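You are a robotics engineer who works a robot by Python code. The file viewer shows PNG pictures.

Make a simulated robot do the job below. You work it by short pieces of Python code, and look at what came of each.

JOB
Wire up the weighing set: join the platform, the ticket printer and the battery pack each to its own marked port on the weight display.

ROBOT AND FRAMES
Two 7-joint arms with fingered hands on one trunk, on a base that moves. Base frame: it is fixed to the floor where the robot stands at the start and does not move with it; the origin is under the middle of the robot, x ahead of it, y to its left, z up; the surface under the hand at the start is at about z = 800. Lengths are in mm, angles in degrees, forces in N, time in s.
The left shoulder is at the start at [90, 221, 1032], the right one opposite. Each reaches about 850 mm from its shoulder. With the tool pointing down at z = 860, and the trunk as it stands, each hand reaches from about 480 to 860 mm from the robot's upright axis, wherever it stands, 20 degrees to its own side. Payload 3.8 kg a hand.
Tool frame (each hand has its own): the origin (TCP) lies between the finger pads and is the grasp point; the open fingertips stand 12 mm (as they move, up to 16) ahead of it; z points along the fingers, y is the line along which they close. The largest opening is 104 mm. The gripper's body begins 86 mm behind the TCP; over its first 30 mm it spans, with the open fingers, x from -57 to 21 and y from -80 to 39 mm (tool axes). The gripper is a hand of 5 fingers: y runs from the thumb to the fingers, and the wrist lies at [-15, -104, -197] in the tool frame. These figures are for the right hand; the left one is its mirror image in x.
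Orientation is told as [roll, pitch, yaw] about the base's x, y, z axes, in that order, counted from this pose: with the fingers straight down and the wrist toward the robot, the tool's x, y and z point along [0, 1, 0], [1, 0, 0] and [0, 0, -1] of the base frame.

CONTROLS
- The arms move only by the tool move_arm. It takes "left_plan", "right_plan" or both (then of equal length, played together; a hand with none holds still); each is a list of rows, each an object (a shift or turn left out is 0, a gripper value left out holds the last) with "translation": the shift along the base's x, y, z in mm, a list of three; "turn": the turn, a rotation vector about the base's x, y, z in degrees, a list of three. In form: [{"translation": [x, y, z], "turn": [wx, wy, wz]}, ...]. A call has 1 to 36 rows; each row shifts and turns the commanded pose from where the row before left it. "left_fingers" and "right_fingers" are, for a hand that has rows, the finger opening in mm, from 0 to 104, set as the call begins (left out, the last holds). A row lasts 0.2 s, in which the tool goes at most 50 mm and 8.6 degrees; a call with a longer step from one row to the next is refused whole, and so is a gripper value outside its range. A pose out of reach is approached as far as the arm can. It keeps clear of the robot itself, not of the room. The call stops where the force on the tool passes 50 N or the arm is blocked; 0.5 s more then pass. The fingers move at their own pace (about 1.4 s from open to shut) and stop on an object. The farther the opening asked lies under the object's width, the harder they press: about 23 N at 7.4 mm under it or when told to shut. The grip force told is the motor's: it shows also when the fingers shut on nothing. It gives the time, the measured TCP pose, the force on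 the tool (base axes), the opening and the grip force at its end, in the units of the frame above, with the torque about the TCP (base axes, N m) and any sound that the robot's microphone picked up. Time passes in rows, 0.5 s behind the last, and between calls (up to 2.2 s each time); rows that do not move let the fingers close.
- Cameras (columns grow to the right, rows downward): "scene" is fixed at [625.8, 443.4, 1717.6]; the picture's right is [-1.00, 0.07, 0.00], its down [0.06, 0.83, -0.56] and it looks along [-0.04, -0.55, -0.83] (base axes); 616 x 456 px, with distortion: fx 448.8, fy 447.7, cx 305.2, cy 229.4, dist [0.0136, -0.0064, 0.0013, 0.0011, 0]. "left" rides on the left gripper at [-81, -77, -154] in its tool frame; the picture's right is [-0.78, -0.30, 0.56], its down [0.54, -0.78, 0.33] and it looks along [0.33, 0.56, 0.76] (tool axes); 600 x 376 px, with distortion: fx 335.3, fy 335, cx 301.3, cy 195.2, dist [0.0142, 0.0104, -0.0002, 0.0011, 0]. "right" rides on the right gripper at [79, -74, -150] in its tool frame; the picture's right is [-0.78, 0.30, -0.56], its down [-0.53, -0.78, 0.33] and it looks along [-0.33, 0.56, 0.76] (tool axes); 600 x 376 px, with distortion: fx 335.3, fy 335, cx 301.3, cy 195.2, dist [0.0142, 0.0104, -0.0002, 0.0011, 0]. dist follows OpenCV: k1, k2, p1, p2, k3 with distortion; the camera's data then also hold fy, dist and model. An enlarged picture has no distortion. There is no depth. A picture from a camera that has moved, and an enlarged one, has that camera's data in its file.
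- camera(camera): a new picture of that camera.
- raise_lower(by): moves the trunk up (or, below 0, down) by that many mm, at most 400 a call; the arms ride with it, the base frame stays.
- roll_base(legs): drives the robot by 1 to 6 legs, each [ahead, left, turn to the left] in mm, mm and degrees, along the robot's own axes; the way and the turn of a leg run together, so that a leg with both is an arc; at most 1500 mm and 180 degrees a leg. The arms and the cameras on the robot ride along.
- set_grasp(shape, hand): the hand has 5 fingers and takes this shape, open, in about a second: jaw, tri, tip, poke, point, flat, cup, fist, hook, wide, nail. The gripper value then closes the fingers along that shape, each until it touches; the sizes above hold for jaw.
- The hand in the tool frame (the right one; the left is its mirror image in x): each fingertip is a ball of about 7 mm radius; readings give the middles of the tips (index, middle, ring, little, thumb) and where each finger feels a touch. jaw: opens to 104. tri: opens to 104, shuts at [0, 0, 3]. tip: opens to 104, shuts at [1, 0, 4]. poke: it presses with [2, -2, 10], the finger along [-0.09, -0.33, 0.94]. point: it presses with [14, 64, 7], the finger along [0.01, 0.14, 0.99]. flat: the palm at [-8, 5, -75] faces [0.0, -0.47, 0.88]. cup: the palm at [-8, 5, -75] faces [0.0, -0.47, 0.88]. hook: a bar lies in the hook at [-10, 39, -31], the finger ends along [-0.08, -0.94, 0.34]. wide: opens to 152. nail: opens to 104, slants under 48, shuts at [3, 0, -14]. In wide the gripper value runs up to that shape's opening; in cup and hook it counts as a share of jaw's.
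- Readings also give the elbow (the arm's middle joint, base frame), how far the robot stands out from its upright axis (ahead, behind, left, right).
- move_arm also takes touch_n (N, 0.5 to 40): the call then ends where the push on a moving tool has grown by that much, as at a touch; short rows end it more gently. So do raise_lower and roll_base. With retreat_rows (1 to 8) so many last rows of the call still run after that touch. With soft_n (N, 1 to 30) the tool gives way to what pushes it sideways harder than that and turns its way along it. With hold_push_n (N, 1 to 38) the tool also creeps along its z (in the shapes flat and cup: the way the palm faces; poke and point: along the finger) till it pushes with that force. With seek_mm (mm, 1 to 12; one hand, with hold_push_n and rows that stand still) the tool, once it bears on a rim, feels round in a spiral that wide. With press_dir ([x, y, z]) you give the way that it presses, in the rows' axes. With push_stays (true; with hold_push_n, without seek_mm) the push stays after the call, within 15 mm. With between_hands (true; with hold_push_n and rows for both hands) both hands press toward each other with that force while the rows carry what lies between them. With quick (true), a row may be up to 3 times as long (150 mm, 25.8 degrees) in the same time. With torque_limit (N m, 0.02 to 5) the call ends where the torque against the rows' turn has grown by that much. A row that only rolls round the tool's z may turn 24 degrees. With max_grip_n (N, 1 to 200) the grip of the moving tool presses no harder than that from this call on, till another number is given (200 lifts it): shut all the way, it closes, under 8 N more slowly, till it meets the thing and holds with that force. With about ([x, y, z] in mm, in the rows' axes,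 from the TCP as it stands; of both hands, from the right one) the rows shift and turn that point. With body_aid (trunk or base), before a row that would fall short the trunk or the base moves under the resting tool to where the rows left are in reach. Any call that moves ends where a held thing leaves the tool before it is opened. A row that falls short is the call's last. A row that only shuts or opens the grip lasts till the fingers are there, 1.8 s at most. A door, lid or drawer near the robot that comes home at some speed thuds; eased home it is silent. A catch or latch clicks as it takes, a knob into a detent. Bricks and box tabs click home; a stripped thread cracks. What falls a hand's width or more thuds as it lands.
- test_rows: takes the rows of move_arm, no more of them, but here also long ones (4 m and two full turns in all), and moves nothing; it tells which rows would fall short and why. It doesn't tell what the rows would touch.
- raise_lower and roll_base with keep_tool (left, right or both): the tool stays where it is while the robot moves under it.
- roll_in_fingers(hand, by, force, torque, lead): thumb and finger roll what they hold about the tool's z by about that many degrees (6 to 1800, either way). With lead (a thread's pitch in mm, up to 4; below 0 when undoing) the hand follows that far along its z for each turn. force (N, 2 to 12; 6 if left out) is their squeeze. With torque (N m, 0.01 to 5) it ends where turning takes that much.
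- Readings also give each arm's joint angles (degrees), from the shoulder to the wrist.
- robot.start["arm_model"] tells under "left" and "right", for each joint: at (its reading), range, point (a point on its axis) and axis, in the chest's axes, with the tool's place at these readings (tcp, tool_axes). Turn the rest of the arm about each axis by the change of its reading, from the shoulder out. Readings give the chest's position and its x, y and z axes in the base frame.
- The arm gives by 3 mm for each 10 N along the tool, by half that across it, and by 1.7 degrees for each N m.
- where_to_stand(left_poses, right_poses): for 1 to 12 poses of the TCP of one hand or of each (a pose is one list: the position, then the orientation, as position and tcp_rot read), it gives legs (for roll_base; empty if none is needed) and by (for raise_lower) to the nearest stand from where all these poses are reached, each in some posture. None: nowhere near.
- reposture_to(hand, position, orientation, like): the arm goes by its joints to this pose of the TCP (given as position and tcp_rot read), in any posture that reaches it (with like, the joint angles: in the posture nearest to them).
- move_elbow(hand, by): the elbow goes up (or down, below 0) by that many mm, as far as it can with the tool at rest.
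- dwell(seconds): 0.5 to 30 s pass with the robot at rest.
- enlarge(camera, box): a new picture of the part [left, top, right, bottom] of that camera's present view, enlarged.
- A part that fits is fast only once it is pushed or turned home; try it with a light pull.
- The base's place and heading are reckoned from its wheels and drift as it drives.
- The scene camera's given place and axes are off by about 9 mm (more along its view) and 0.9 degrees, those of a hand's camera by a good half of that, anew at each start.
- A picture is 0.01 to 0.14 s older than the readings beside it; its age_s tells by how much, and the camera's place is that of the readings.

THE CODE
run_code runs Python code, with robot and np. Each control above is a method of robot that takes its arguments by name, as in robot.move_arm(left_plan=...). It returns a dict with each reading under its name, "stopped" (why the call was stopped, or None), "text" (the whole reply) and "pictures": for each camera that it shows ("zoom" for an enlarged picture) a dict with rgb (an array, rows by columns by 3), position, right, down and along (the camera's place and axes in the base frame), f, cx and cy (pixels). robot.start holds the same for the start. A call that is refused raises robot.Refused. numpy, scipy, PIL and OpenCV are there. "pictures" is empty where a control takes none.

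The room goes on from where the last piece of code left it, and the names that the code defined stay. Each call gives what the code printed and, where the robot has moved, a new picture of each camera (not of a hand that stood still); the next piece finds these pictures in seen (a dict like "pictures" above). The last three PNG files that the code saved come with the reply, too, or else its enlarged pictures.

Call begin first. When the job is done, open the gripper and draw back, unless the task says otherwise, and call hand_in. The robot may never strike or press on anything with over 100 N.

Request:
begin()

```text
The code runs in /workdir/runs/start0.
t: 0.0
left_position: [573.6, 78.0, 1179.8]
left_tcp_rot: [-0.1, 0.0, 0.1]
left_contact_force: [0.5, -0.5, 0.0]
left_ft_torque: [0.02, -0.02, -0.03]
left_grip_width: 103.7
left_grasp_force: 0.1
left_shape: jaw
left_fingertips: [[-6.0, 57.2, 2.8], [11.3, 59.0, 3.9], [28.5, 60.2, 0.0], [43.5, 57.3, -18.6], [0.1, -58.8, 2.1]]
left_joint angles: [123.5, 17.5, -50.1, 75.6, 60.6, -115.2, 44.5]
left_elbow: [359.3, 286.1, 1133.9]
right_position: [463.6, -296.3, 1184.7]
right_tcp_rot: [0.1, -0.1, 0.0]
right_contact_force: [-0.1, 0.0, -0.3]
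right_ft_torque: [0.04, 0.0, -0.02]
right_grip_width: 103.5
right_grasp_force: 0.0
right_shape: jaw
right_fingertips: [[6.4, 58.3, 3.5], [-11.5, 58.7, 4.2], [-27.9, 59.3, -0.4], [-43.4, 56.6, -19.0], [-0.1, -59.3, 2.2]]
right_joint angles: [130.6, 59.9, -54.3, 98.5, -93.1, 115.2, -144.2]
right_elbow: [234.8, -460.5, 1116.8]
trunk travel left (down, up): [-125.0, 331.0]
robot x, y, heading: [2.4, -1.3, 0.1]
stands out: [649.0, 317.0, 367.0, 538.0]
chest position: [52.3, -0.6, 1044.8]
chest axes: [[0.9592, 0.0, -0.2826], [0.0, 1.0, 0.0001], [0.2826, -0.0001, 0.9592]]
at 0 s; pictures: scene, right, left
```

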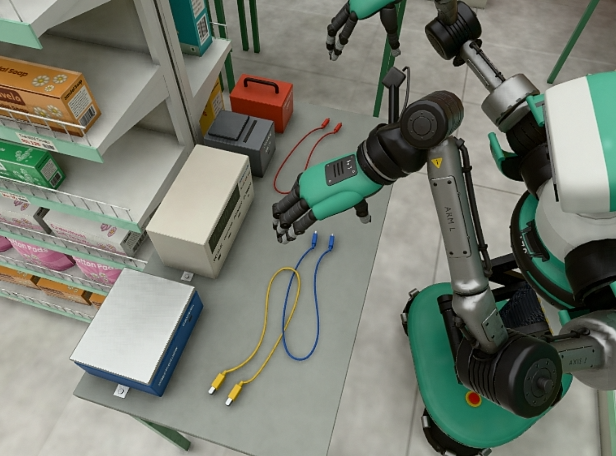

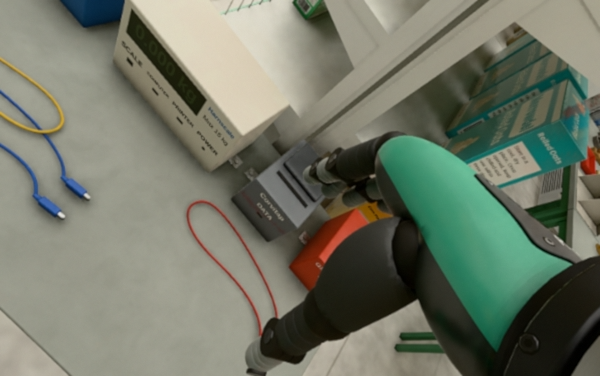

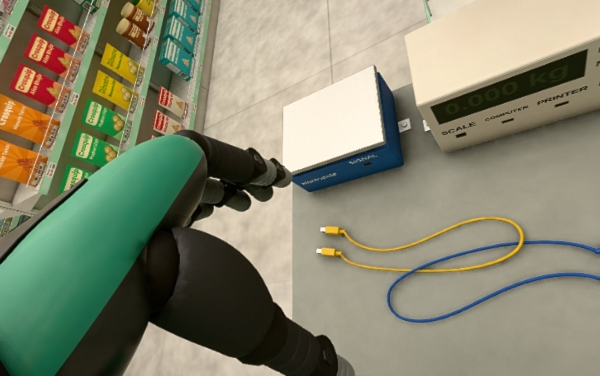

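```python
import numpy as np, cv2, os
from PIL import Image
print(robot.start.keys())
for k,p in robot.start['pictures'].items():
    print(k,{a:(b if a!='rgb' else b.shape) for a,b in p.items()})
def sv(name,p): Image.fromarray(p['rgb'] if isinstance(p,dict) else p).save(name)
r=robot.enlarge(camera='left',box=[400,20,600,170]); z1=r['pictures']['zoom']; sv('a.png',z1)
print({a:b for a,b in z1.items() if a!='rgb'})
r=robot.enlarge(camera='left',box=[280,130,430,280]); z2=r['pictures']['zoom']; sv('b.png',z2)
r=robot.enlarge(camera='right',box=[100,20,350,290]); z3=r['pictures']['zoom']; sv('c.png',z3)
print(robot.start['arm_model'])
```

```text
dict_keys(['stopped', 'text', 't', 'left_position', 'left_tcp_rot', 'left_contact_force', 'left_ft_torque', 'left_grip_width', 'left_grasp_force', 'left_shape', 'left_fingertips', 'left_joint angles', 'left_elbow', 'right_position', 'right_tcp_rot', 'right_contact_force', 'right_ft_torque', 'right_grip_width', 'right_grasp_force', 'right_shape', 'right_fingertips', 'right_joint angles', 'right_elbow', 'trunk travel left (down, up)', 'robot x, y, heading', 'stands out', 'chest position', 'chest axes', 'pictures', 'arm_model'])
scene {'position': array([ 625.8,  443.4, 1717.6]), 'right': array([-0.9974,  0.0715,  0.    ]), 'down': array([ 0.0594,  0.8296, -0.5552]), 'along': array([-0.0397, -0.5538, -0.8317]), 'f': 448.8, 'cx': 305.2, 'cy': 229.4, 'fy': 447.7, 'dist': array([ 0.0136, -0.0064,  0.0013,  0.0011,  0.    ]), 'model': 'radial', 'age_s': 0.048, 'rgb': (456, 616, 3)}
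right {'position': array([ 390. , -217.3, 1335.2]), 'right': array([ 0.2964, -0.7763,  0.5563]), 'down': array([-0.7771, -0.5347, -0.3321]), 'along': array([ 0.5554, -0.3339, -0.7617]), 'f': 335.3, 'cx': 301.3, 'cy': 195.2, 'fy': 335.0, 'dist': array([ 0.0142,  0.0104, -0.0002,  0.0011,  0.    ]), 'model': 'radial', 'age_s': 0.027, 'rgb': (376, 600, 3)}
left {'position': array([ 495. ,   -4.2, 1333.8]), 'right': array([-0.2973, -0.7754, -0.557 ]), 'down': array([-0.7759,  0.5362, -0.3324]), 'along': array([ 0.5565,  0.3334, -0.761 ]), 'f': 335.3, 'cx': 301.3, 'cy': 195.2, 'fy': 335.0, 'dist': array([ 0.0142,  0.0104, -0.0002,  0.0011,  0.    ]), 'model': 'radial', 'age_s': 0.047, 'rgb': (376, 600, 3)}
{'position': array([ 495. ,   -4.2, 1333.8]), 'right': array([-0.2973, -0.7754, -0.557 ]), 'down': array([-0.7759,  0.5362, -0.3324]), 'along': array([ 0.5565,  0.3334, -0.761 ]), 'f': 845.4, 'cx': -180.7, 'cy': 438.8, 'age_s': 0.047}
{'left': {'at': [123.54, 17.55, -50.13, 75.55, 60.62, -115.17, 44.52], 'range': [[-66.0, 170.0], [-23.0, 147.0], [-147.0, 147.0], [2.0, 144.0], [-164.0, 164.0], [-115.0, 115.0], [-172.0, 172.0]], 'point': [[39.6, 152.1, 0.2], [39.6, 221.2, 0.2], [109.2, 247.6, 46.3], [266.8, 287.6, 173.7], [295.2, 235.1, 265.0], [304.5, 93.8, 437.3], [348.7, 93.7, 404.5]], 'axis': [[0.0, -1.0, 0.0001], [-0.5528, 0.0001, 0.8333], [-0.7946, -0.3015, -0.527], [0.5853, -0.6112, -0.5328], [-0.0418, 0.6334, -0.7727], [-0.4184, -0.7134, -0.5622], [-0.8033, 0.0019, 0.5955]], 'slides': [False, False, False, False, False, False, False], 'tcp': [460.5, 78.4, 277.7], 'tool_axes': [[0.0013, 1.0, -0.0015], [0.9591, -0.0008, 0.2832], [0.2832, -0.0018, -0.9591]]}, 'right': {'at': [130.63, 59.93, -54.34, 98.47, -93.12, 115.16, -144.17], 'range': [[-66.0, 170.0], [-23.0, 147.0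], [-147.0, 147.0], [2.0, 144.0], [-164.0, 164.0], [-115.0, 115.0], [-172.0, 172.0]], 'point': [[39.6, -152.0, 0.2], [39.6, -221.0, 0.2], [72.9, -296.9, 28.8], [155.1, -461.7, 122.1], [177.0, -429.6, 224.0], [198.4, -311.4, 411.9], [242.6, -311.4, 379.2]], 'axis': [[0.0, -1.0, 0.0001], [0.6514, -0.0001, -0.7588], [0.3802, -0.8654, 0.3264], [-0.9121, -0.2921, 0.2878], [0.0961, 0.5301, 0.8425], [-0.3484, 0.8108, -0.4704], [0.8031, -0.0006, -0.5959]], 'slides': [False, False, False, False, False, False, False], 'tcp': [354.4, -296.5, 252.3], 'tool_axes': [[0.0005, 1.0, -0.0004], [0.9592, -0.0003, 0.2827], [0.2827, -0.0005, -0.9592]]}}
at 0 s; pictures: a.png, b.png, c.png
```

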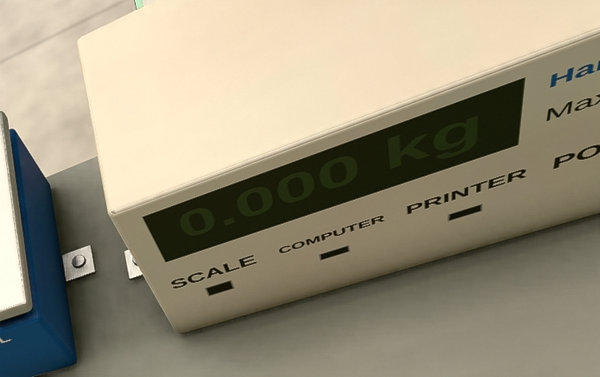

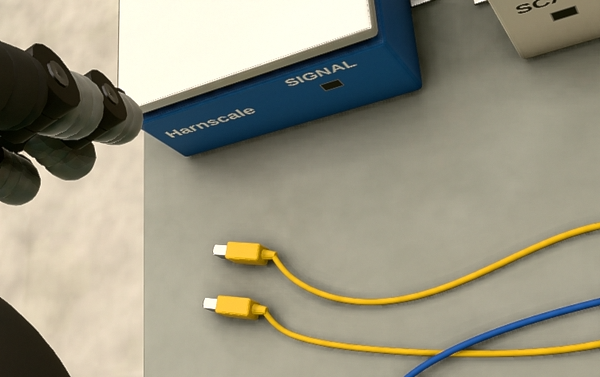

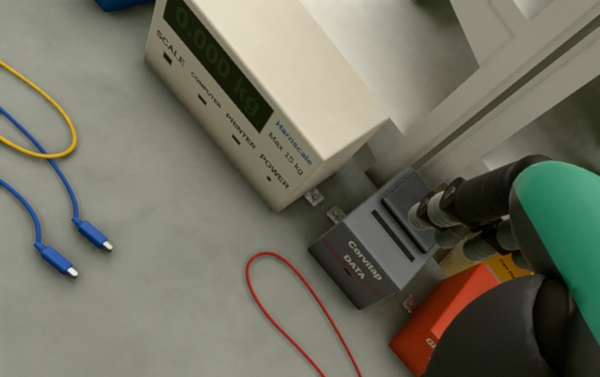

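```python
r=robot.enlarge(camera='scene',box=[180,60,360,210]); sv('a.png',r['pictures']['zoom'])
r=robot.enlarge(camera='scene',box=[190,210,370,420]); sv('b.png',r['pictures']['zoom'])
r=robot.enlarge(camera='scene',box=[60,130,280,420]); sv('c.png',r['pictures']['zoom'])
```

```text
at 0 s; pictures: a.png, b.png, c.png
```

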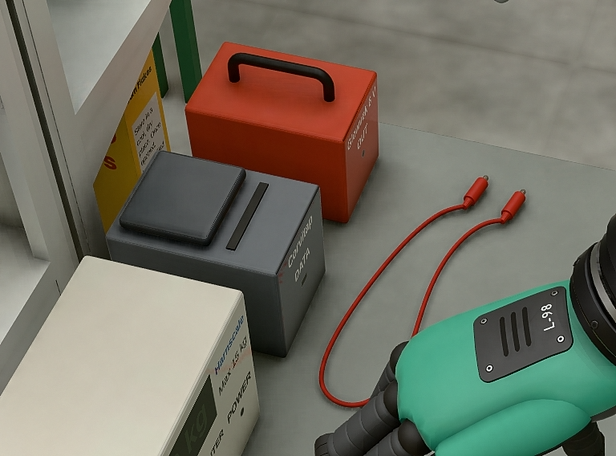

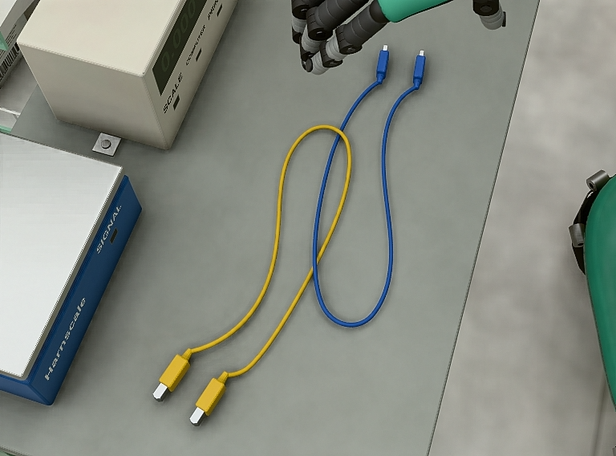

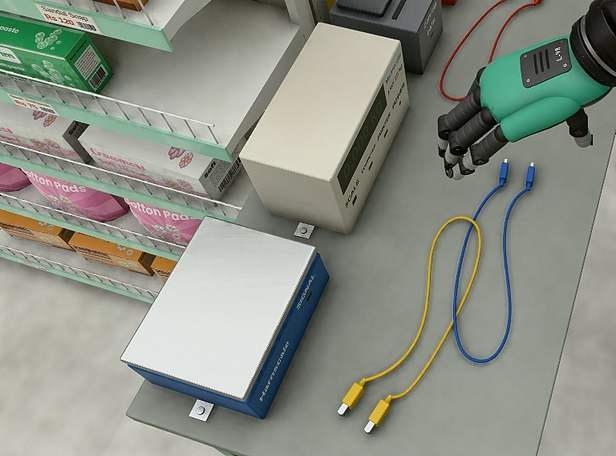

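```python
r=robot.enlarge(camera='right',box=[110,30,230,170]); sv('a.png',r['pictures']['zoom'])
r=robot.enlarge(camera='right',box=[10,160,110,230]); sv('b.png',r['pictures']['zoom'])
r=robot.enlarge(camera='left',box=[305,215,365,265]); sv('c.png',r['pictures']['zoom'])
```

```text
at 0 s; pictures: a.png, b.png, c.png
```

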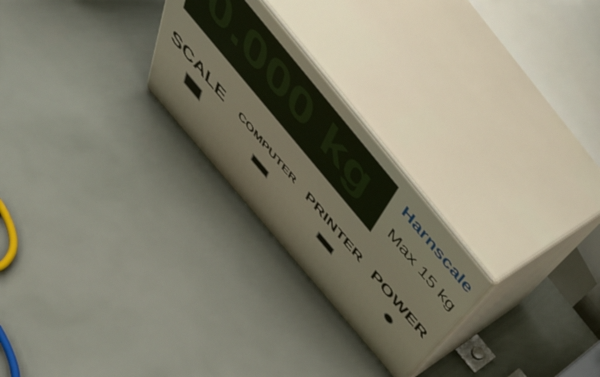

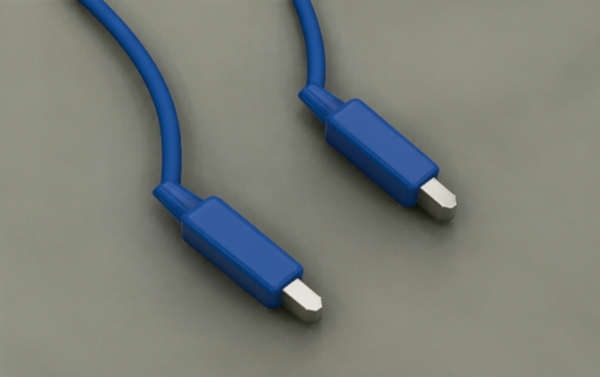

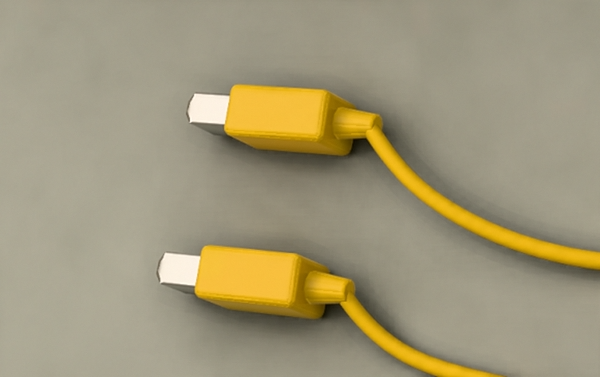

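```python
from scipy.spatial.transform import Rotation as Rot
np.set_printoptions(precision=2,suppress=True,linewidth=150)
def ray(p,u,v):
    f=p['f']; fy=p.get('fy',f)
    if 'dist' in p and p['dist'] is not None:
        K=np.array([[f,0,p['cx']],[0,fy,p['cy']],[0,0,1.]])
        x,y=cv2.undistortPoints(np.array([[[u,v]]],float),K,np.array(p['dist'],float))[0,0]
    else: x,y=(u-p['cx'])/f,(v-p['cy'])/fy
    d=x*np.array(p['right'])+y*np.array(p['down'])+np.array(p['along'])
    return np.array(p['position'],float),d/np.linalg.norm(d)
def hitz(p,u,v,z=800):
    o,d=ray(p,u,v); return o+d*(z-o[2])/d[2]
def hitpl(p,u,v,P,n):
    o,d=ray(p,u,v); return o+d*np.dot(np.array(P)-o,n)/np.dot(d,n)
def tri(*obs):
    A=np.zeros((3,3));b=np.zeros(3);rs=[]
    for p,u,v in obs:
        o,d=ray(p,u,v);M=np.eye(3)-np.outer(d,d);A+=M;b+=M@o;rs.append((o,d))
    X=np.linalg.solve(A,b)
    return X,[round(float(np.linalg.norm(np.cross(X-o,d))),2) for o,d in rs]
def proj(p,X):
    X=np.array(X,float)-p['position'];x=X@p['right'];y=X@p['down'];z=X@p['along']
    x/=z;y/=z
    if 'dist' in p:
        k1,k2,p1,p2,k3=p['dist'];r2=x*x+y*y;s=1+k1*r2+k2*r2*r2
        x,y=x*s+2*p1*x*y+p2*(r2+2*x*x),y*s+p1*(r2+2*y*y)+2*p2*x*y
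    return np.array([p['cx']+p['f']*x,p['cy']+p.get('fy',p['f'])*y])
S=robot.start['pictures'];sc,L0,R0=S['scene'],S['left'],S['right']
print('SCALE',tri((L0,461,135),(R0,130.5,62)))
print('COMP',tri((L0,507.5,120.5),(R0,155.5,92)))
print('PRINTER',tri((L0,560,104),(R0,180,120.5)))
print('disp corner bl',tri((L0,445,152),(R0,114,63),(sc,213,278)))
print('disp corner tl',tri((L0,417,105),(sc,207,245)))
print('plat corner br',tri((L0,404,166),(sc,203,307)))
for n,u,v in [('y1',217,383),('y2',234,394),('b1',315,240),('b2',331,242),('r1',324,124),('r2',337,128)]:
    print(n,hitz(sc,u,v,806))
print('y1',tri((sc,217,383),(L0,333,230.5)),'y2',tri((sc,234,394),(L0,329,252)))
print('b1',tri((sc,315,240),(R0,76,188)),'b2',tri((sc,331,242),(R0,50,207)))
for n,u,v in [('table corner',74,394),('edge',327,455),('edge',383,215),('far',380,118),('plat bl',160,397),('plat br',203,307),('disp bl',213,278),('disp br',254,197),('prn bl',263,177),('prn br',275,150),('bat bl',282,134),('bat br',293,113)]:
    print(n,hitz(sc,u,v,800))
```

```text
SCALE (array([778.54, -70.29, 838.64]), [0.78, 0.78])
COMP (array([ 755.23, -126.58,  842.66]), [1.29, 1.29])
PRINTER (array([ 734.23, -181.64,  844.89]), [1.32, 1.32])
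disp corner bl (array([795.31, -43.73, 796.36]), [3.27, 6.27, 9.45])
disp corner tl (array([786.27, -38.78, 956.27]), [1.55, 1.55])
plat corner br (array([818.11,  23.  , 795.23]), [4.99, 4.99])
y1 [783.14 189.93 806.  ]
y2 [749.14 213.48 806.  ]
b1 [ 560.98 -131.29  806.  ]
b2 [ 523.22 -122.88  806.  ]
r1 [ 501.74 -526.92  806.  ]
r2 [ 466.01 -507.83  806.  ]
y1 (array([779.12, 191.89, 803.42]), [5.01, 5.01]) y2 (array([745.21, 215.27, 804.19]), [4.62, 4.62])
b1 (array([ 562.23, -126.42,  814.41]), [0.76, 0.76]) b2 (array([ 524.69, -118.48,  813.66]), [0.69, 0.69])
table corner [1064.    188.69  800.  ]
edge [577.96 332.27 800.  ]
edge [ 384.11 -197.15  800.  ]
far [ 334.14 -546.48  800.  ]
plat bl [894.69 207.04 800.  ]
plat br [821.2   21.57 800.  ]
disp bl [802.34 -48.93 800.  ]
disp br [ 706.75 -277.73  800.  ]
prn bl [ 682.26 -343.72  800.  ]
prn br [ 646.98 -439.92  800.  ]
bat bl [ 624.84 -501.19  800.  ]
bat br [ 588.47 -586.55  800.  ]
at 0 s; pictures: none, as the robot has not moved
```

```python
for sh in ['tip','nail','tri']:
    r=robot.set_grasp(shape=sh,hand='right'); print(sh,r['right_grip_width'],r['right_fingertips'])
    for w in [40,20,10]:
        r=robot.move_arm(right_plan=[{}],right_fingers=w); print('  ',w,r['right_grip_width'],r['right_fingertips'])
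r=robot.set_grasp(shape='tip',hand='right')
r=robot.move_arm(right_plan=[{}],right_fingers=12)
print(r['text'])
r=robot.enlarge(camera='scene',box=[300,0,440,100]); sv('a.png',r['pictures']['zoom'])
```

```text
tip 103.2 [[0.0, 57.6, 2.6], [-9.4, -3.9, -42.7], [-25.0, -8.2, -50.2], [-35.7, -9.0, -56.6], [-0.1, -59.3, 2.2]]
   40 39.2 [[-0.2, 24.5, 4.0], [-9.1, -4.2, -47.9], [-24.8, -7.1, -54.9], [-35.7, -7.6, -62.3], [-0.2, -26.5, 2.8]]
   20 17.0 [[0.5, 16.1, 4.4], [-9.1, -4.2, -47.9], [-24.8, -7.1, -54.9], [-36.3, -8.0, -61.5], [1.4, -18.0, 3.3]]
   10 11.4 [[1.5, 10.0, 2.8], [-9.2, -4.5, -48.1], [-24.5, -7.8, -55.6], [-36.4, -7.8, -61.8], [-0.6, -10.5, 1.9]]
nail 100.1 [[0.7, 53.6, 3.4], [-9.2, -3.5, -47.2], [-25.1, -6.4, -55.3], [-36.4, -7.8, -61.8], [-0.4, -59.2, 1.9]]
   40 40.2 [[1.0, 26.5, -13.7], [-9.2, -3.5, -47.2], [-25.1, -6.4, -55.3], [-36.4, -7.8, -61.8], [0.8, -26.6, -14.8]]
   20 19.4 [[2.6, 17.2, -13.9], [-9.2, -3.5, -47.2], [-25.1, -6.4, -55.3], [-36.4, -7.8, -61.8], [2.8, -18.3, -14.9]]
   10 9.1 [[4.2, 12.0, -12.9], [-9.2, -3.5, -47.2], [-25.1, -6.4, -55.3], [-36.7, -7.9, -61.6], [3.1, -13.0, -15.0]]
tri 93.9 [[8.9, 55.5, 3.2], [-8.8, 54.0, 5.0], [-25.1, -6.4, -55.3], [-36.7, -7.9, -61.6], [0.4, -57.8, 2.3]]
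   40 39.1 [[9.6, 26.1, 4.2], [-9.2, 25.4, 3.3], [-25.1, -6.4, -55.3], [-36.1, -8.2, -62.2], [0.2, -26.4, 3.0]]
   20 18.6 [[9.4, 17.0, 3.8], [-9.3, 16.8, 4.0], [-25.1, -6.4, -55.3], [-37.5, -8.4, -62.0], [-0.4, -16.8, 2.8]]
   10 10.0 [[8.4, 10.7, 4.0], [-9.5, 11.8, 4.3], [-25.1, -6.4, -55.3], [-36.1, -7.8, -61.3], [0.5, -12.0, 3.0]]
t: 18.9
left_position: [573.6, 78.0, 1179.8]
left_tcp_rot: [-0.1, 0.0, 0.1]
left_contact_force: [0.0, -0.1, -0.2]
left_mean force: [0.11, 0.0, 0.02]
left_ft_torque: [0.0, 0.0, -0.03]
left_grip_width: 103.7
left_grasp_force: 0.1
left_shape: jaw
left_fingertips: [[-6.0, 57.2, 2.8], [11.3, 59.0, 3.9], [28.5, 60.2, 0.0], [43.5, 57.3, -18.6], [0.1, -58.8, 2.1]]
left_joint angles: [123.5, 17.5, -50.1, 75.6, 60.6, -115.2, 44.5]
left_elbow: [359.3, 286.1, 1133.9]
right_position: [463.5, -296.3, 1184.7]
right_tcp_rot: [0.1, -0.1, 0.0]
right_contact_force: [-0.4, 0.5, -0.2]
right_mean force: [0.04, -0.04, 0.04]
right_ft_torque: [-0.01, 0.01, 0.01]
right_grip_width: 10.6
right_grasp_force: 0.1
right_shape: tip
right_fingertips: [[1.1, 12.0, 4.1], [-8.7, -4.2, -46.7], [-25.3, -6.7, -55.6], [-37.6, -7.1, -62.1], [-0.3, -12.9, 2.9]]
right_joint angles: [130.6, 59.9, -54.3, 98.5, -93.1, 115.2, -144.2]
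right_elbow: [233.4, -462.3, 1114.9]
right joints allow a turn about the tool's z of: [40.0, -30.0]
trunk travel left (down, up): [-125.0, 331.0]
robot x, y, heading: [2.4, -1.3, 0.1]
stands out: [649.0, 317.0, 367.0, 538.0]
chest position: [52.3, -0.6, 1044.8]
chest axes: [[0.9593, 0.0, -0.2825], [0.0, 1.0, 0.0001], [0.2825, -0.0001, 0.9593]]
at 19 s; pictures: scene, right, a.png
```

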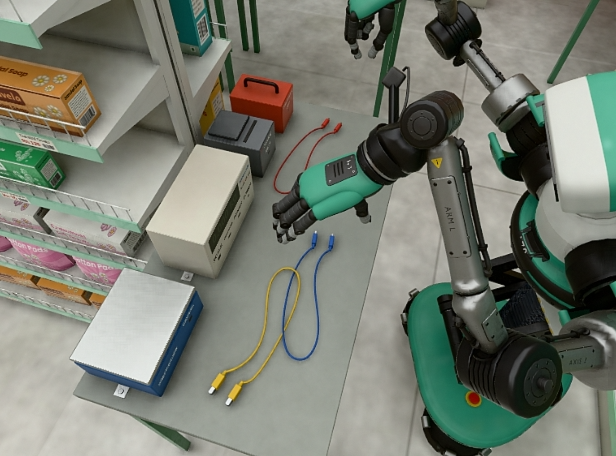

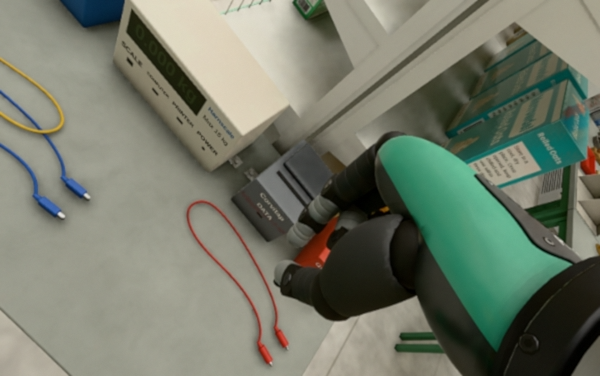

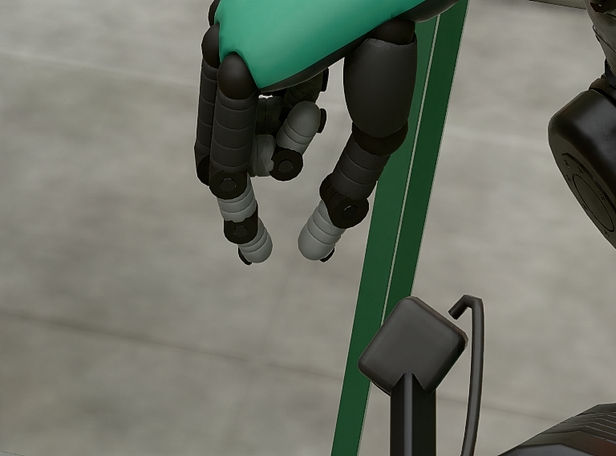

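```python
from scipy.optimize import least_squares
RZ0=np.array([[0,1,0],[1,0,0],[0,0,-1.]]).T
def rpy2R(a): return Rot.from_euler('xyz',a,degrees=True).as_matrix()@RZ0
def R2rpy(R): return Rot.from_matrix(R@RZ0.T).as_euler('xyz',degrees=True)
def rv(v): return Rot.from_rotvec(np.array(v,float),degrees=True).as_matrix()
def unit(v): v=np.array(v,float); return v/np.linalg.norm(v)
ST={'r':r}
def upd(r): ST['r']=r; return r
def pose(h,r=None):
    r=r or ST['r']; return np.array(r[h+'_position'],float),rpy2R(r[h+'_tcp_rot'])
def brief(h,r=None):
    r=r or ST['r']
    print(h,'t',r['t'],'stop:',r['stopped'],'P',r[h+'_position'],'rpy',r[h+'_tcp_rot'],'F',r.get(h+'_mean force',r[h+'_contact_force']),'w',r[h+'_grip_width'],'gf',r[h+'_grasp_force'],'q',r[h+'_joint angles'],'elb',r[h+'_elbow'])
    ex={k:v for k,v in r.items() if 'sound' in k or 'hear' in k or 'touch' in k or 'felt' in k or 'seek' in k}
    if ex: print('   ',ex)
def rows_to(P0,R0,P1,R1,step=30,astep=6,nmin=1):
    d=np.array(P1,float)-P0; w=Rot.from_matrix(R1@R0.T).as_rotvec(degrees=True)
    n=int(max(nmin,np.ceil(np.linalg.norm(d)/step),np.ceil(np.linalg.norm(w)/astep)))
    return [{'translation':(d/n).tolist(),'turn':(w/n).tolist()} for _ in range(n)]
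def mv(h,rows,fingers=None,**kw):
    a={h+'_plan':rows}
    if fingers is not None: a[h+'_fingers']=fingers
    return upd(robot.move_arm(**a,**kw))
def goto(h,P=None,R=None,step=30,astep=6,fingers=None,test=True,show=True,**kw):
    P0,R0=pose(h); P=P0 if P is None else np.array(P,float); R=R0 if R is None else R
    rows=rows_to(P0,R0,P,R,step,astep)
    while rows:
        r=mv(h,rows[:36],fingers,**kw); rows=rows[36:]
        if r['stopped']: break
    P1,R1=pose(h)
    if show:
        brief(h); print('   err',P1-P,'rot',round(float(np.degrees(Rot.from_matrix(R1@R.T).magnitude())),2))
    return r
def trows(h,P,R,P0=None,R0=None):
    a,b=pose(h)
    rows=rows_to(a,b,P,R,40,8)
    return robot.test_rows(**{h+'_plan':rows})['text']
AM=robot.start['arm_model']
def chest(r=None):
    r=r or ST['r']; return np.array(r['chest position'],float),np.array(r['chest axes'],float).T
def fk(h,q,ch=None):
    m=AM[h]; C,A=ch or chest()
    R=np.eye(3);t=np.zeros(3);pts=[]
    for i in range(7):
        p=np.array(m['point'][i]);Ri=rv(unit(m['axis'][i])*(q[i]-m['at'][i]))
        pts.append(C+A@(R@p+t))
        t=R@(p-Ri@p)+t;R=R@Ri
    return C+A@(R@np.array(m['tcp'])+t),A@R@np.array(m['tool_axes']).T,np.array(pts)
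def ik(h,P,R,q0,ch=None):
    rg=np.array(AM[h]['range'])
    def f(q):
        p,Rr,_=fk(h,q,ch); return np.r_[p-P,3*Rot.from_matrix(Rr@R.T).as_rotvec(degrees=True),0.01*(q-q0)]
    s=least_squares(f,np.clip(q0,rg[:,0]+.5,rg[:,1]-.5),bounds=(rg[:,0],rg[:,1]))
    return s.x,np.linalg.norm(s.fun[:6])
for h in ['left','right']:
    p,R_,pts=fk(h,ST['r'][h+'_joint angles']); print(p,R2rpy(R_));print(pts)
CAM={'left':(np.array([-81,-77,-154.]),np.array([[-0.78,-0.30,0.56],[0.54,-0.78,0.33],[0.33,0.56,0.76]]).T)}
for h in ['left','right']:
    P,R_=pose(h,robot.start);p=S[h]
    CAM[h]=(R_.T@(p['position']-P),R_.T@np.array([p['right'],p['down'],p['along']]).T); print(CAM[h])
TH=-21.0
U=np.array([np.cos(np.radians(TH)),np.sin(np.radians(TH)),0]);V=np.array([-U[1],U[0],0]);Z=np.array([0,0,1.])
def uv(u,v,z): return u*U+v*V+z*Z
def touv(P): return np.array([P@U,P@V,P[2]])
print(robot.test_rows(left_plan=[{'translation':[50,50,-150]}])['text'])
```

```text
Traceback (most recent call last):
  File "code6", line 57, in <module>
    p,R_,pts=fk(h,ST['r'][h+'_joint angles']); print(p,R2rpy(R_));print(pts)
                  ~~~~~~~^^^^^^^^^^^^^^^^^^^
KeyError: 'left_joint angles'
at 19 s; pictures: none, as the robot has not moved
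```

```python
r=upd(robot.dwell(seconds=0.5))
for h in ['left','right']:
    p,R_,pts=fk(h,ST['r'][h+'_joint angles']); print(p,R2rpy(R_));print(pts)
CAM={}
for h in ['left','right']:
    P,R_=pose(h,robot.start);p=S[h]
    CAM[h]=(R_.T@(p['position']-P),R_.T@np.array([p['right'],p['down'],p['along']]).T); print(CAM[h])
TH=-21.0
U=np.array([np.cos(np.radians(TH)),np.sin(np.radians(TH)),0]);V=np.array([-U[1],U[0],0]);Z=np.array([0,0,1.])
def uv(u,v,z): return u*U+v*V+z*Z
def touv(P): return np.array([P@U,P@V,P[2]])
t_=robot.test_rows(left_plan=[{'translation':[50,50,-150]}]);print(t_)
print(robot.where_to_stand(left_poses=[[779,192,810,0,0,-21]]))
```

```text
[ 572.27   77.33 1180.9 ] [-0.06 -0.03 -0.13]
[[  90.34  151.5  1033.82]
 [  90.34  220.6  1033.83]
 [ 170.17  246.92 1058.34]
 [ 357.43  286.74 1135.93]
 [ 410.39  234.14 1215.48]
 [ 467.76   92.71 1378.1 ]
 [ 500.89   92.6  1334.15]]
[ 463.37 -296.87 1186.59] [-0.07  0.02  0.06]
[[  90.34 -152.6  1033.79]
 [  90.34 -221.6  1033.78]
 [ 130.41 -297.48 1051.8 ]
 [ 235.72 -462.23 1118.06]
 [ 285.47 -430.07 1209.63]
 [ 358.93 -311.77 1383.83]
 [ 392.07 -311.75 1339.95]]
(array([ -82.33,  -78.74, -153.86]), array([[-0.77,  0.54,  0.33],
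       [-0.3 , -0.77,  0.56],
       [ 0.56,  0.33,  0.76]]))
(array([  79.26,  -73.34, -150.49]), array([[-0.78, -0.54, -0.34],
       [ 0.3 , -0.78,  0.55],
       [-0.56,  0.33,  0.76]]))
{'stopped': None, 'text': 'every row is in reach\nleft fingertips at the last pose, as now bent (base frame): [[680.0, 122.0, 1027.0], [681.0, 139.0, 1025.0], [682.0, 156.0, 1029.0], [679.0, 171.0, 1048.0], [563.0, 128.0, 1027.0]]', 'every row is in reach': '', 'left fingertips at the last pose, as now bent (base frame)': [[680.0, 122.0, 1027.0], [681.0, 139.0, 1025.0], [682.0, 156.0, 1029.0], [679.0, 171.0, 1048.0], [563.0, 128.0, 1027.0]], 'pictures': {}}
{'stopped': None, 'text': 'legs: [[75.0, 0.0, 0.0]]\nby: -100.0', 'legs': [[75.0, 0.0, 0.0]], 'by': -100.0, 'pictures': {}}
at 19 s; pictures: scene
```

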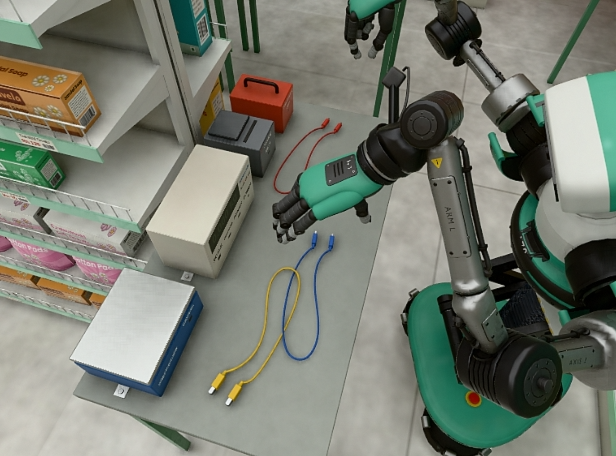

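```python
def graspR(h,d,t,up=Z):
    d=unit(d);up=unit(up-(up@d)*d);s,c=np.sin(np.radians(t)),np.cos(np.radians(t))
    z=s*d-c*up; x=(-c*d-s*up) if h=='right' else (c*d+s*up)
    return np.array([x,np.cross(z,x),z]).T
def chest_at(u,v,head,dz=0):
    Rz=rv([0,0,head]);C0=np.array([50,0.7,1044.8+dz]);A0=np.array([[0.9593,0,-0.2825],[0,1,0],[0.2825,0,0.9593]]).T
    return uv(u,v,0)+Rz@C0,Rz@A0
def margin(h,q):
    rg=np.array(AM[h]['range']);return np.minimum(q-rg[:,0],rg[:,1]-q).min()
def show_ik(h,name,P,R,ch,q0=None):
    q0=np.array(ST['r'][h+'_joint angles']) if q0 is None else q0
    q,e=ik(h,P,R,q0,ch);_,_,pts=fk(h,q,ch)
    print(name,'e %.1f'%e,'q',np.round(q),'m %.0f'%margin(h,q),'elb',np.round(touv(pts[3])),'wr',np.round(touv(pts[5])));return q
for (bu,bv) in [(0,0),(0,120),(50,120)]:
    print('base',bu,bv);ch=chest_at(bu,bv,TH)
    show_ik('left','pick y1',uv(659,458,808),graspR('left',V,45),ch)
    show_ik('left','ins sig',uv(740,370,840),graspR('left',U,45),ch)
    show_ik('left','ins scale',uv(740,213,840),graspR('left',U,45),ch)
    show_ik('right','pick b1',uv(570,83,808),graspR('right',-V,45),ch)
    show_ik('right','ins prn',uv(740,93,840),graspR('right',U,45),ch)
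    show_ik('right','ins data',uv(740,-130,840),graspR('right',U,45),ch)
    show_ik('right','pick r1',uv(657,-312,808),graspR('right',-V,45),ch)
```

```text
base 0 0
pick y1 e 0.0 q [ 91.  60. -82.  89.  27. -72.  25.] m 43 elb [254. 460. 992.] wr [555. 329. 958.]
ins sig e 0.0 q [  72.   38.  -19.   52.   85.  -74. -117.] m 41 elb [298. 396. 925.] wr [611. 474. 990.]
ins scale e 0.0 q [ 69.  36. -33.  73.  80. -60. -93.] m 55 elb [299. 381. 906.] wr [611. 317. 990.]
pick b1 e 0.0 q [ 105.  -21. -103.   54. -133.  105. -123.] m 2 elb [ 351.  -91. 1019.] wr [465. 212. 958.]
ins prn e 0.0 q [ 130.   -5. -147.   61. -155.  -10. -122.] m 0 elb [ 362. -177. 1129.] wr [611. -12. 990.]
ins data e 0.0 q [ 135.   27. -147.   76. -158.  -19. -142.] m 0 elb [ 336. -337. 1139.] wr [ 611. -235.  990.]
pick r1 e 0.0 q [ 101.   45.  -95.   93. -150.   86. -141.] m 14 elb [ 315. -405. 1011.] wr [ 552. -183.  958.]
base 0 120
pick y1 e 0.0 q [ 94.  48. -86.  92.  26. -86.  34.] m 29 elb [302. 538. 989.] wr [555. 329. 958.]
ins sig e 0.0 q [ 68.  37. -28.  70.  81. -64. -99.] m 51 elb [295. 506. 905.] wr [611. 474. 990.]
ins scale e 0.0 q [ 77.  30. -51.  76.  74. -51. -77.] m 53 elb [327. 470. 922.] wr [611. 317. 990.]
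pick b1 e 0.0 q [ 105.    6. -101.   86. -137.  109. -119.] m 6 elb [ 381. -100. 1023.] wr [466. 212. 958.]
ins prn e 0.0 q [ 134.   13. -147.   74. -146.  -13. -143.] m 0 elb [ 355. -148. 1146.] wr [611. -12. 990.]
ins data e 5.3 q [ 133.   40. -147.   70. -164.  -31. -147.] m 0 elb [ 310. -274. 1115.] wr [ 610. -238.  984.]
pick r1 e 0.0 q [  98.   58.  -91.   91. -151.   74. -150.] m 13 elb [ 264. -334. 1007.] wr [ 552. -183.  958.]
base 50 120
pick y1 e 0.0 q [ 93.  55. -86. 105.  25. -90.  37.] m 25 elb [326. 564. 991.] wr [555. 329. 958.]
ins sig e 0.0 q [ 58.  44. -24.  86.  82. -63. -92.] m 52 elb [304. 536. 889.] wr [611. 474. 990.]
ins scale e 0.0 q [ 77.  40. -57.  91.  73. -47. -65.] m 53 elb [353. 513. 930.] wr [611. 317. 990.]
pick b1 e 0.0 q [ 107.    7. -102.   96. -133.  115. -112.] m 0 elb [ 431. -108. 1029.] wr [466. 212. 958.]
ins prn e 0.0 q [ 139.   19. -144.   89. -132.   -4. -161.] m 3 elb [ 389. -181. 1164.] wr [611. -12. 990.]
ins data e 17.0 q [ 138.   50. -147.   86. -164.  -24. -154.] m 0 elb [ 321. -315. 1116.] wr [ 607. -241.  970.]
pick r1 e 0.0 q [  97.   67.  -91.  104. -153.   78. -147.] m 11 elb [ 278. -357. 1010.] wr [ 552. -183.  958.]
at 19 s; pictures: none, as the robot has not moved
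```

```python
r=upd(robot.set_grasp(shape='tip',hand='left'))
r=upd(robot.roll_base(legs=[[0,0,-21],[0,80,0]]));print(r['text'])
```

```text
t: 23.6
left_position: [591.6, -60.5, 1178.8]
left_tcp_rot: [0.0, 0.0, -21.4]
left_contact_force: [0.0, 0.2, 0.2]
left_ft_torque: [0.02, -0.01, 0.01]
left_grip_width: 97.6
left_grasp_force: 0.0
left_shape: tip
left_fingertips: [[0.1, 57.9, 1.6], [8.9, -3.7, -46.5], [25.5, -6.8, -55.1], [36.0, -7.4, -60.4], [0.3, -59.3, 2.6]]
left_joint angles: [123.6, 17.5, -50.1, 75.5, 60.6, -115.2, 44.5]
left_elbow: [467.2, 213.5, 1134.7]
right_position: [353.7, -370.6, 1183.4]
right_tcp_rot: [0.1, 0.2, -21.3]
right_contact_force: [0.1, -0.9, 0.0]
right_ft_torque: [0.01, -0.01, -0.04]
right_grip_width: 11.0
right_grasp_force: 0.1
right_shape: tip
right_fingertips: [[1.2, 13.1, 4.3], [-8.7, -4.2, -46.7], [-25.3, -6.7, -55.6], [-37.6, -7.1, -62.1], [-0.3, -12.9, 2.9]]
right_joint angles: [130.6, 60.0, -54.3, 98.5, -93.1, 115.2, -144.2]
right_elbow: [80.9, -442.0, 1115.2]
trunk travel left (down, up): [-125.0, 331.0]
robot x, y, heading: [31.5, 75.0, -21.1]
stands out: [640.0, 357.0, 366.0, 539.0]
chest position: [79.1, 56.6, 1043.5]
chest axes: [[0.8938, -0.3481, -0.2826], [0.3632, 0.9317, 0.0011], [0.2629, -0.1037, 0.9592]]
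at 24 s; pictures: scene, right, left
```

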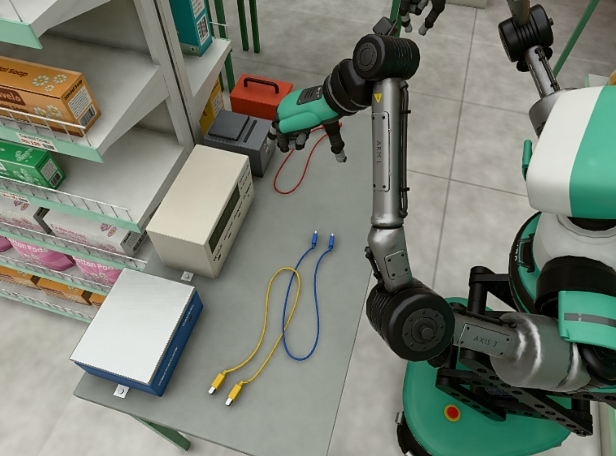

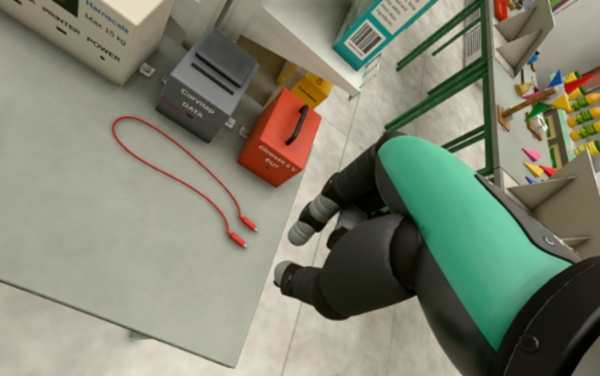

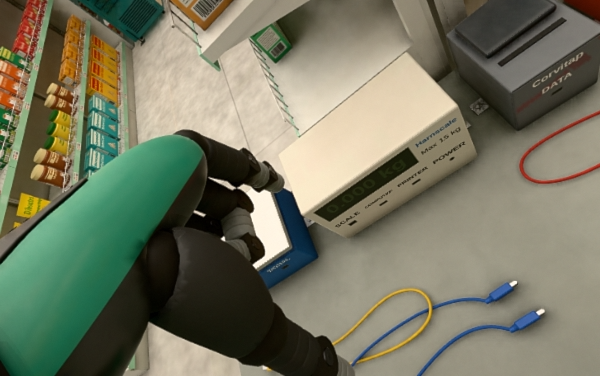

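```python
RiL=graspR('left',U,45)
print(R2rpy(RiL))
print(trows('left',uv(580,230,980),RiL))
r=goto('left',uv(580,230,980),RiL,fingers=30)
```

```text
[  45.    0. -111.]
every row is in reach
left fingertips at the last pose, as now bent (base frame): [[604.0, -46.0, 979.0], [600.0, 22.0, 1020.0], [607.0, 23.0, 1037.0], [610.0, 22.0, 1049.0], [647.0, 64.0, 979.0]]
left t 30.0 stop: None P [624.1, 9.3, 980.4] rpy [45.2, -0.1, -110.7] F [-0.3, -0.4, -0.5] w 28.0 gf 0.1 q [85.0, 63.1, -47.7, 117.7, 86.9, -59.0, -53.5] elb [421.3, 429.3, 992.6]
   err [0.2  2.43 0.4 ] rot 0.37
at 30 s; pictures: scene, left
```

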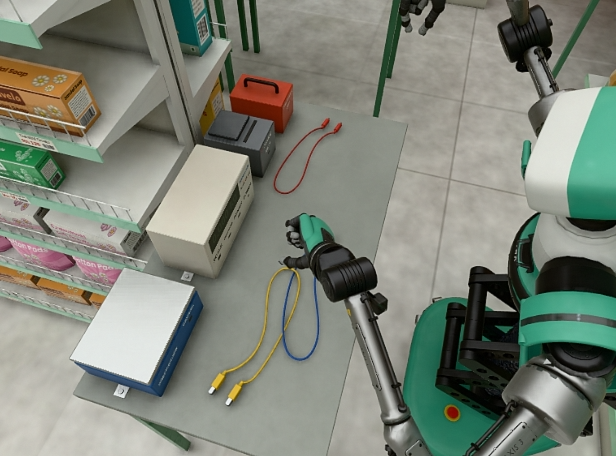

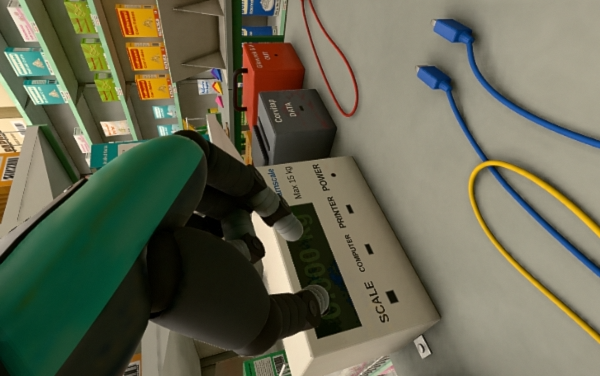

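```python
PICS={}
def zoom(cam,X=None,w=100,name=None,box=None,base=None):
    if box is None:
        p=base or robot.camera(camera=cam)['pictures'][cam]
        c=proj(p,X);H,W=p['rgb'].shape[:2];hh=w*H/W
        x0=min(max(c[0]-w/2,0),W-w);y0=min(max(c[1]-hh/2,0),H-hh)
        box=[int(round(x0)),int(round(y0)),int(round(x0+w)),int(round(y0+hh))]
    z=robot.enlarge(camera=cam,box=box)['pictures']['zoom']
    z=dict(z);z['box']=box;z['cam']=cam
    if cam!='scene': z['tcp']=pose(cam)
    if name: PICS[name]=z
    return z
def upright(z,scale=1.0):
    img=z['rgb'];H,W=img.shape[:2]
    o,d=ray(z,W/2,H/2);X=o+d*300
    a=proj(z,X+Z*5)-proj(z,X);ang=np.degrees(np.arctan2(a[0],-a[1]))
    n=int(max(H,W)*scale);M=cv2.getRotationMatrix2D((W/2,H/2),ang,scale);M[:,2]+=[n/2-W/2,n/2-H/2]
    return cv2.warpAffine(img,M,(n,n),flags=cv2.INTER_CUBIC)
z=zoom('left',box=[400,5,540,105],name='b_a');sv('a.png',z)
r=goto('left',uv(660,215,885),RiL)
z=zoom('left',uv(752,213,840),100,'scale_a');sv('b.png',upright(z))
z=zoom('left',uv(752,95,842),130,'prn_a');sv('c.png',upright(z))
```

```text
left t 31.6 stop: None P [693.1, -35.3, 884.0] rpy [44.9, -0.2, -111.4] F [-0.1, 0.1, 0.4] w 28.0 gf 0.0 q [79.4, 51.8, -55.3, 101.4, 80.5, -49.8, -64.1] elb [445.2, 379.3, 954.5]
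   err [-0.11  0.5  -1.  ] rot 0.46
at 32 s; pictures: scene, left, a.png, b.png, c.png
```

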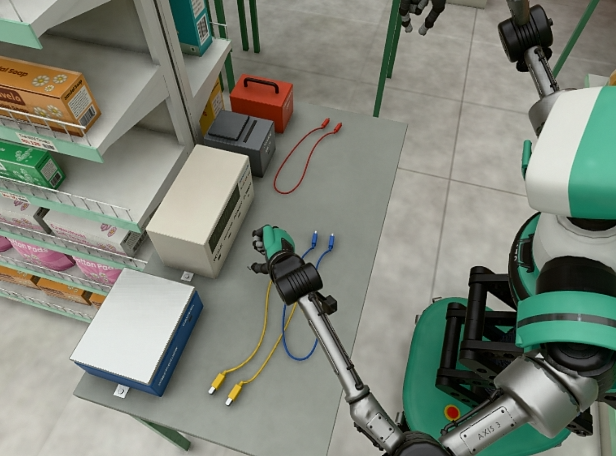

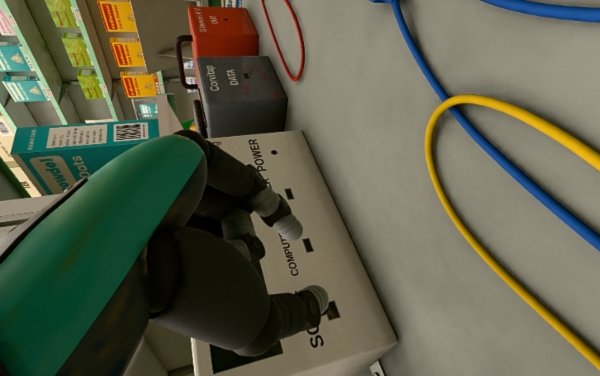

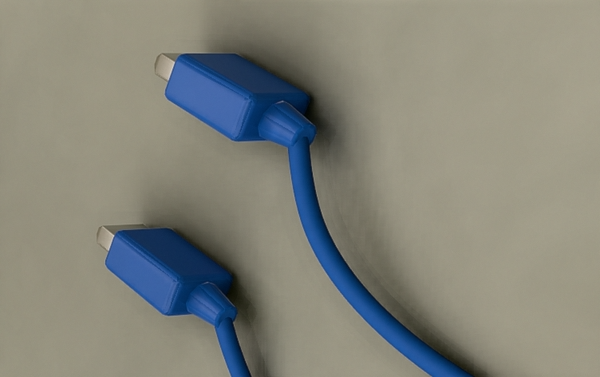

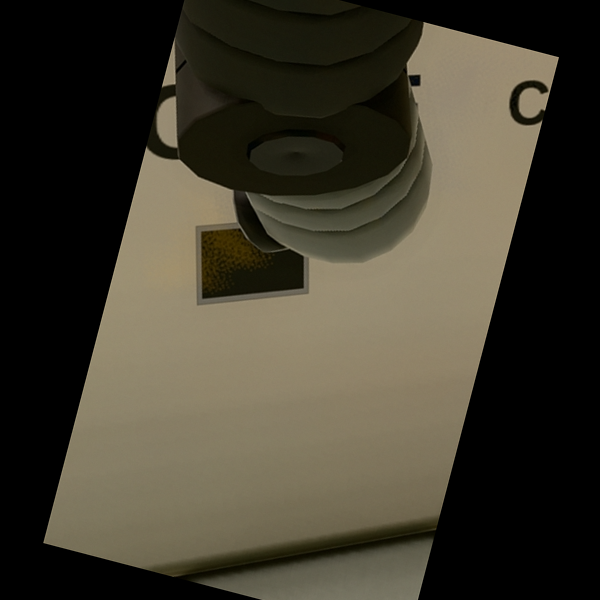

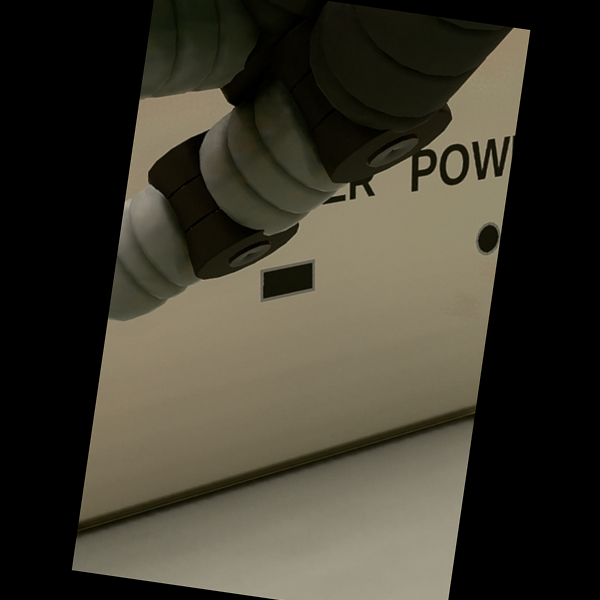

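```python
def projN(p,X):
    X=np.asarray(X,float)-p['position'];x=X@p['right'];y=X@p['down'];z=X@p['along']
    x=x/z;y=y/z
    if 'dist' in p:
        k1,k2,p1,p2,k3=p['dist'];r2=x*x+y*y;s=1+k1*r2+k2*r2*r2
        x,y=x*s+2*p1*x*y+p2*(r2+2*x*x),y*s+p1*(r2+2*y*y)+2*p2*x*y
    return np.stack([p['cx']+p['f']*x,p['cy']+p.get('fy',p['f'])*y],-1)
def ortho(p,O,ex,ey,hw,hh,s=10,grid=5,gain=1.0):
    xs=(np.arange(int(2*hw*s))+.5)/s-hw;ys=hh-(np.arange(int(2*hh*s))+.5)/s
    X=np.array(O)+xs[None,:,None]*ex+ys[:,None,None]*ey
    m=projN(p,X).astype(np.float32)
    img=cv2.remap(p['rgb'],m[...,0],m[...,1],cv2.INTER_CUBIC)
    img=np.clip(img*gain,0,255).astype(np.uint8).copy()
    if grid:
        for g in np.arange(-np.floor(hw/grid)*grid,hw,grid):
            x=int((g+hw)*s);cv2.line(img,(x,0),(x,8),(255,255,255),1);cv2.putText(img,'%d'%g,(x-6,20),0,.35,(255,255,255),1)
            for k in np.arange(-np.floor(hh/grid)*grid,hh,grid): cv2.circle(img,(x,int((hh-k)*s)),1,(255,0,255),-1)
        for g in np.arange(-np.floor(hh/grid)*grid,hh,grid):
            y=int((hh-g)*s);cv2.line(img,(0,y),(8,y),(255,255,255),1);cv2.putText(img,'%d'%g,(10,y+4),0,.35,(255,255,255),1)
    return img
PORT0={'scale':uv(752,213,840),'comp':uv(752,153,840),'prn':uv(752,93,840),'pow':uv(752,33,840)}
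VIEWS=[]
def port_view(cam,names,tag):
    base=robot.camera(camera=cam)['pictures'][cam];ims=[]
    for n in names:
        z=zoom(cam,PORT0[n],100,tag+'_'+n,base=base);ims.append(ortho(z,PORT0[n],-V,Z,15,12,10,gain=1.3))
    return np.hstack(ims)
r=goto('left',uv(640,190,920),RiL)
a=port_view('left',['scale','comp','prn','pow'],'v1')
r=goto('left',uv(640,60,920),RiL)
b=port_view('left',['scale','comp','prn','pow'],'v2')
sv('a.png',np.vstack([a,b]))
```

```text
left t 32.4 stop: None P [664.5, -51.5, 921.5] rpy [44.9, -0.1, -110.7] F [0.2, -0.1, 0.0] w 28.0 gf 0.1 q [83.0, 50.7, -54.7, 106.5, 76.8, -54.3, -55.2] elb [449.6, 375.0, 965.8]
   err [-1.08  0.48  1.5 ] rot 0.33
left t 34.0 stop: None P [617.3, -174.8, 921.1] rpy [45.0, 0.3, -111.3] F [-0.1, -0.3, -0.3] w 28.0 gf 0.0 q [88.4, 30.7, -62.1, 100.4, 60.7, -57.4, -40.2] elb [479.3, 274.5, 963.6]
   err [-1.69 -1.46  1.1 ] rot 0.42
at 34 s; pictures: scene, left, a.png
```

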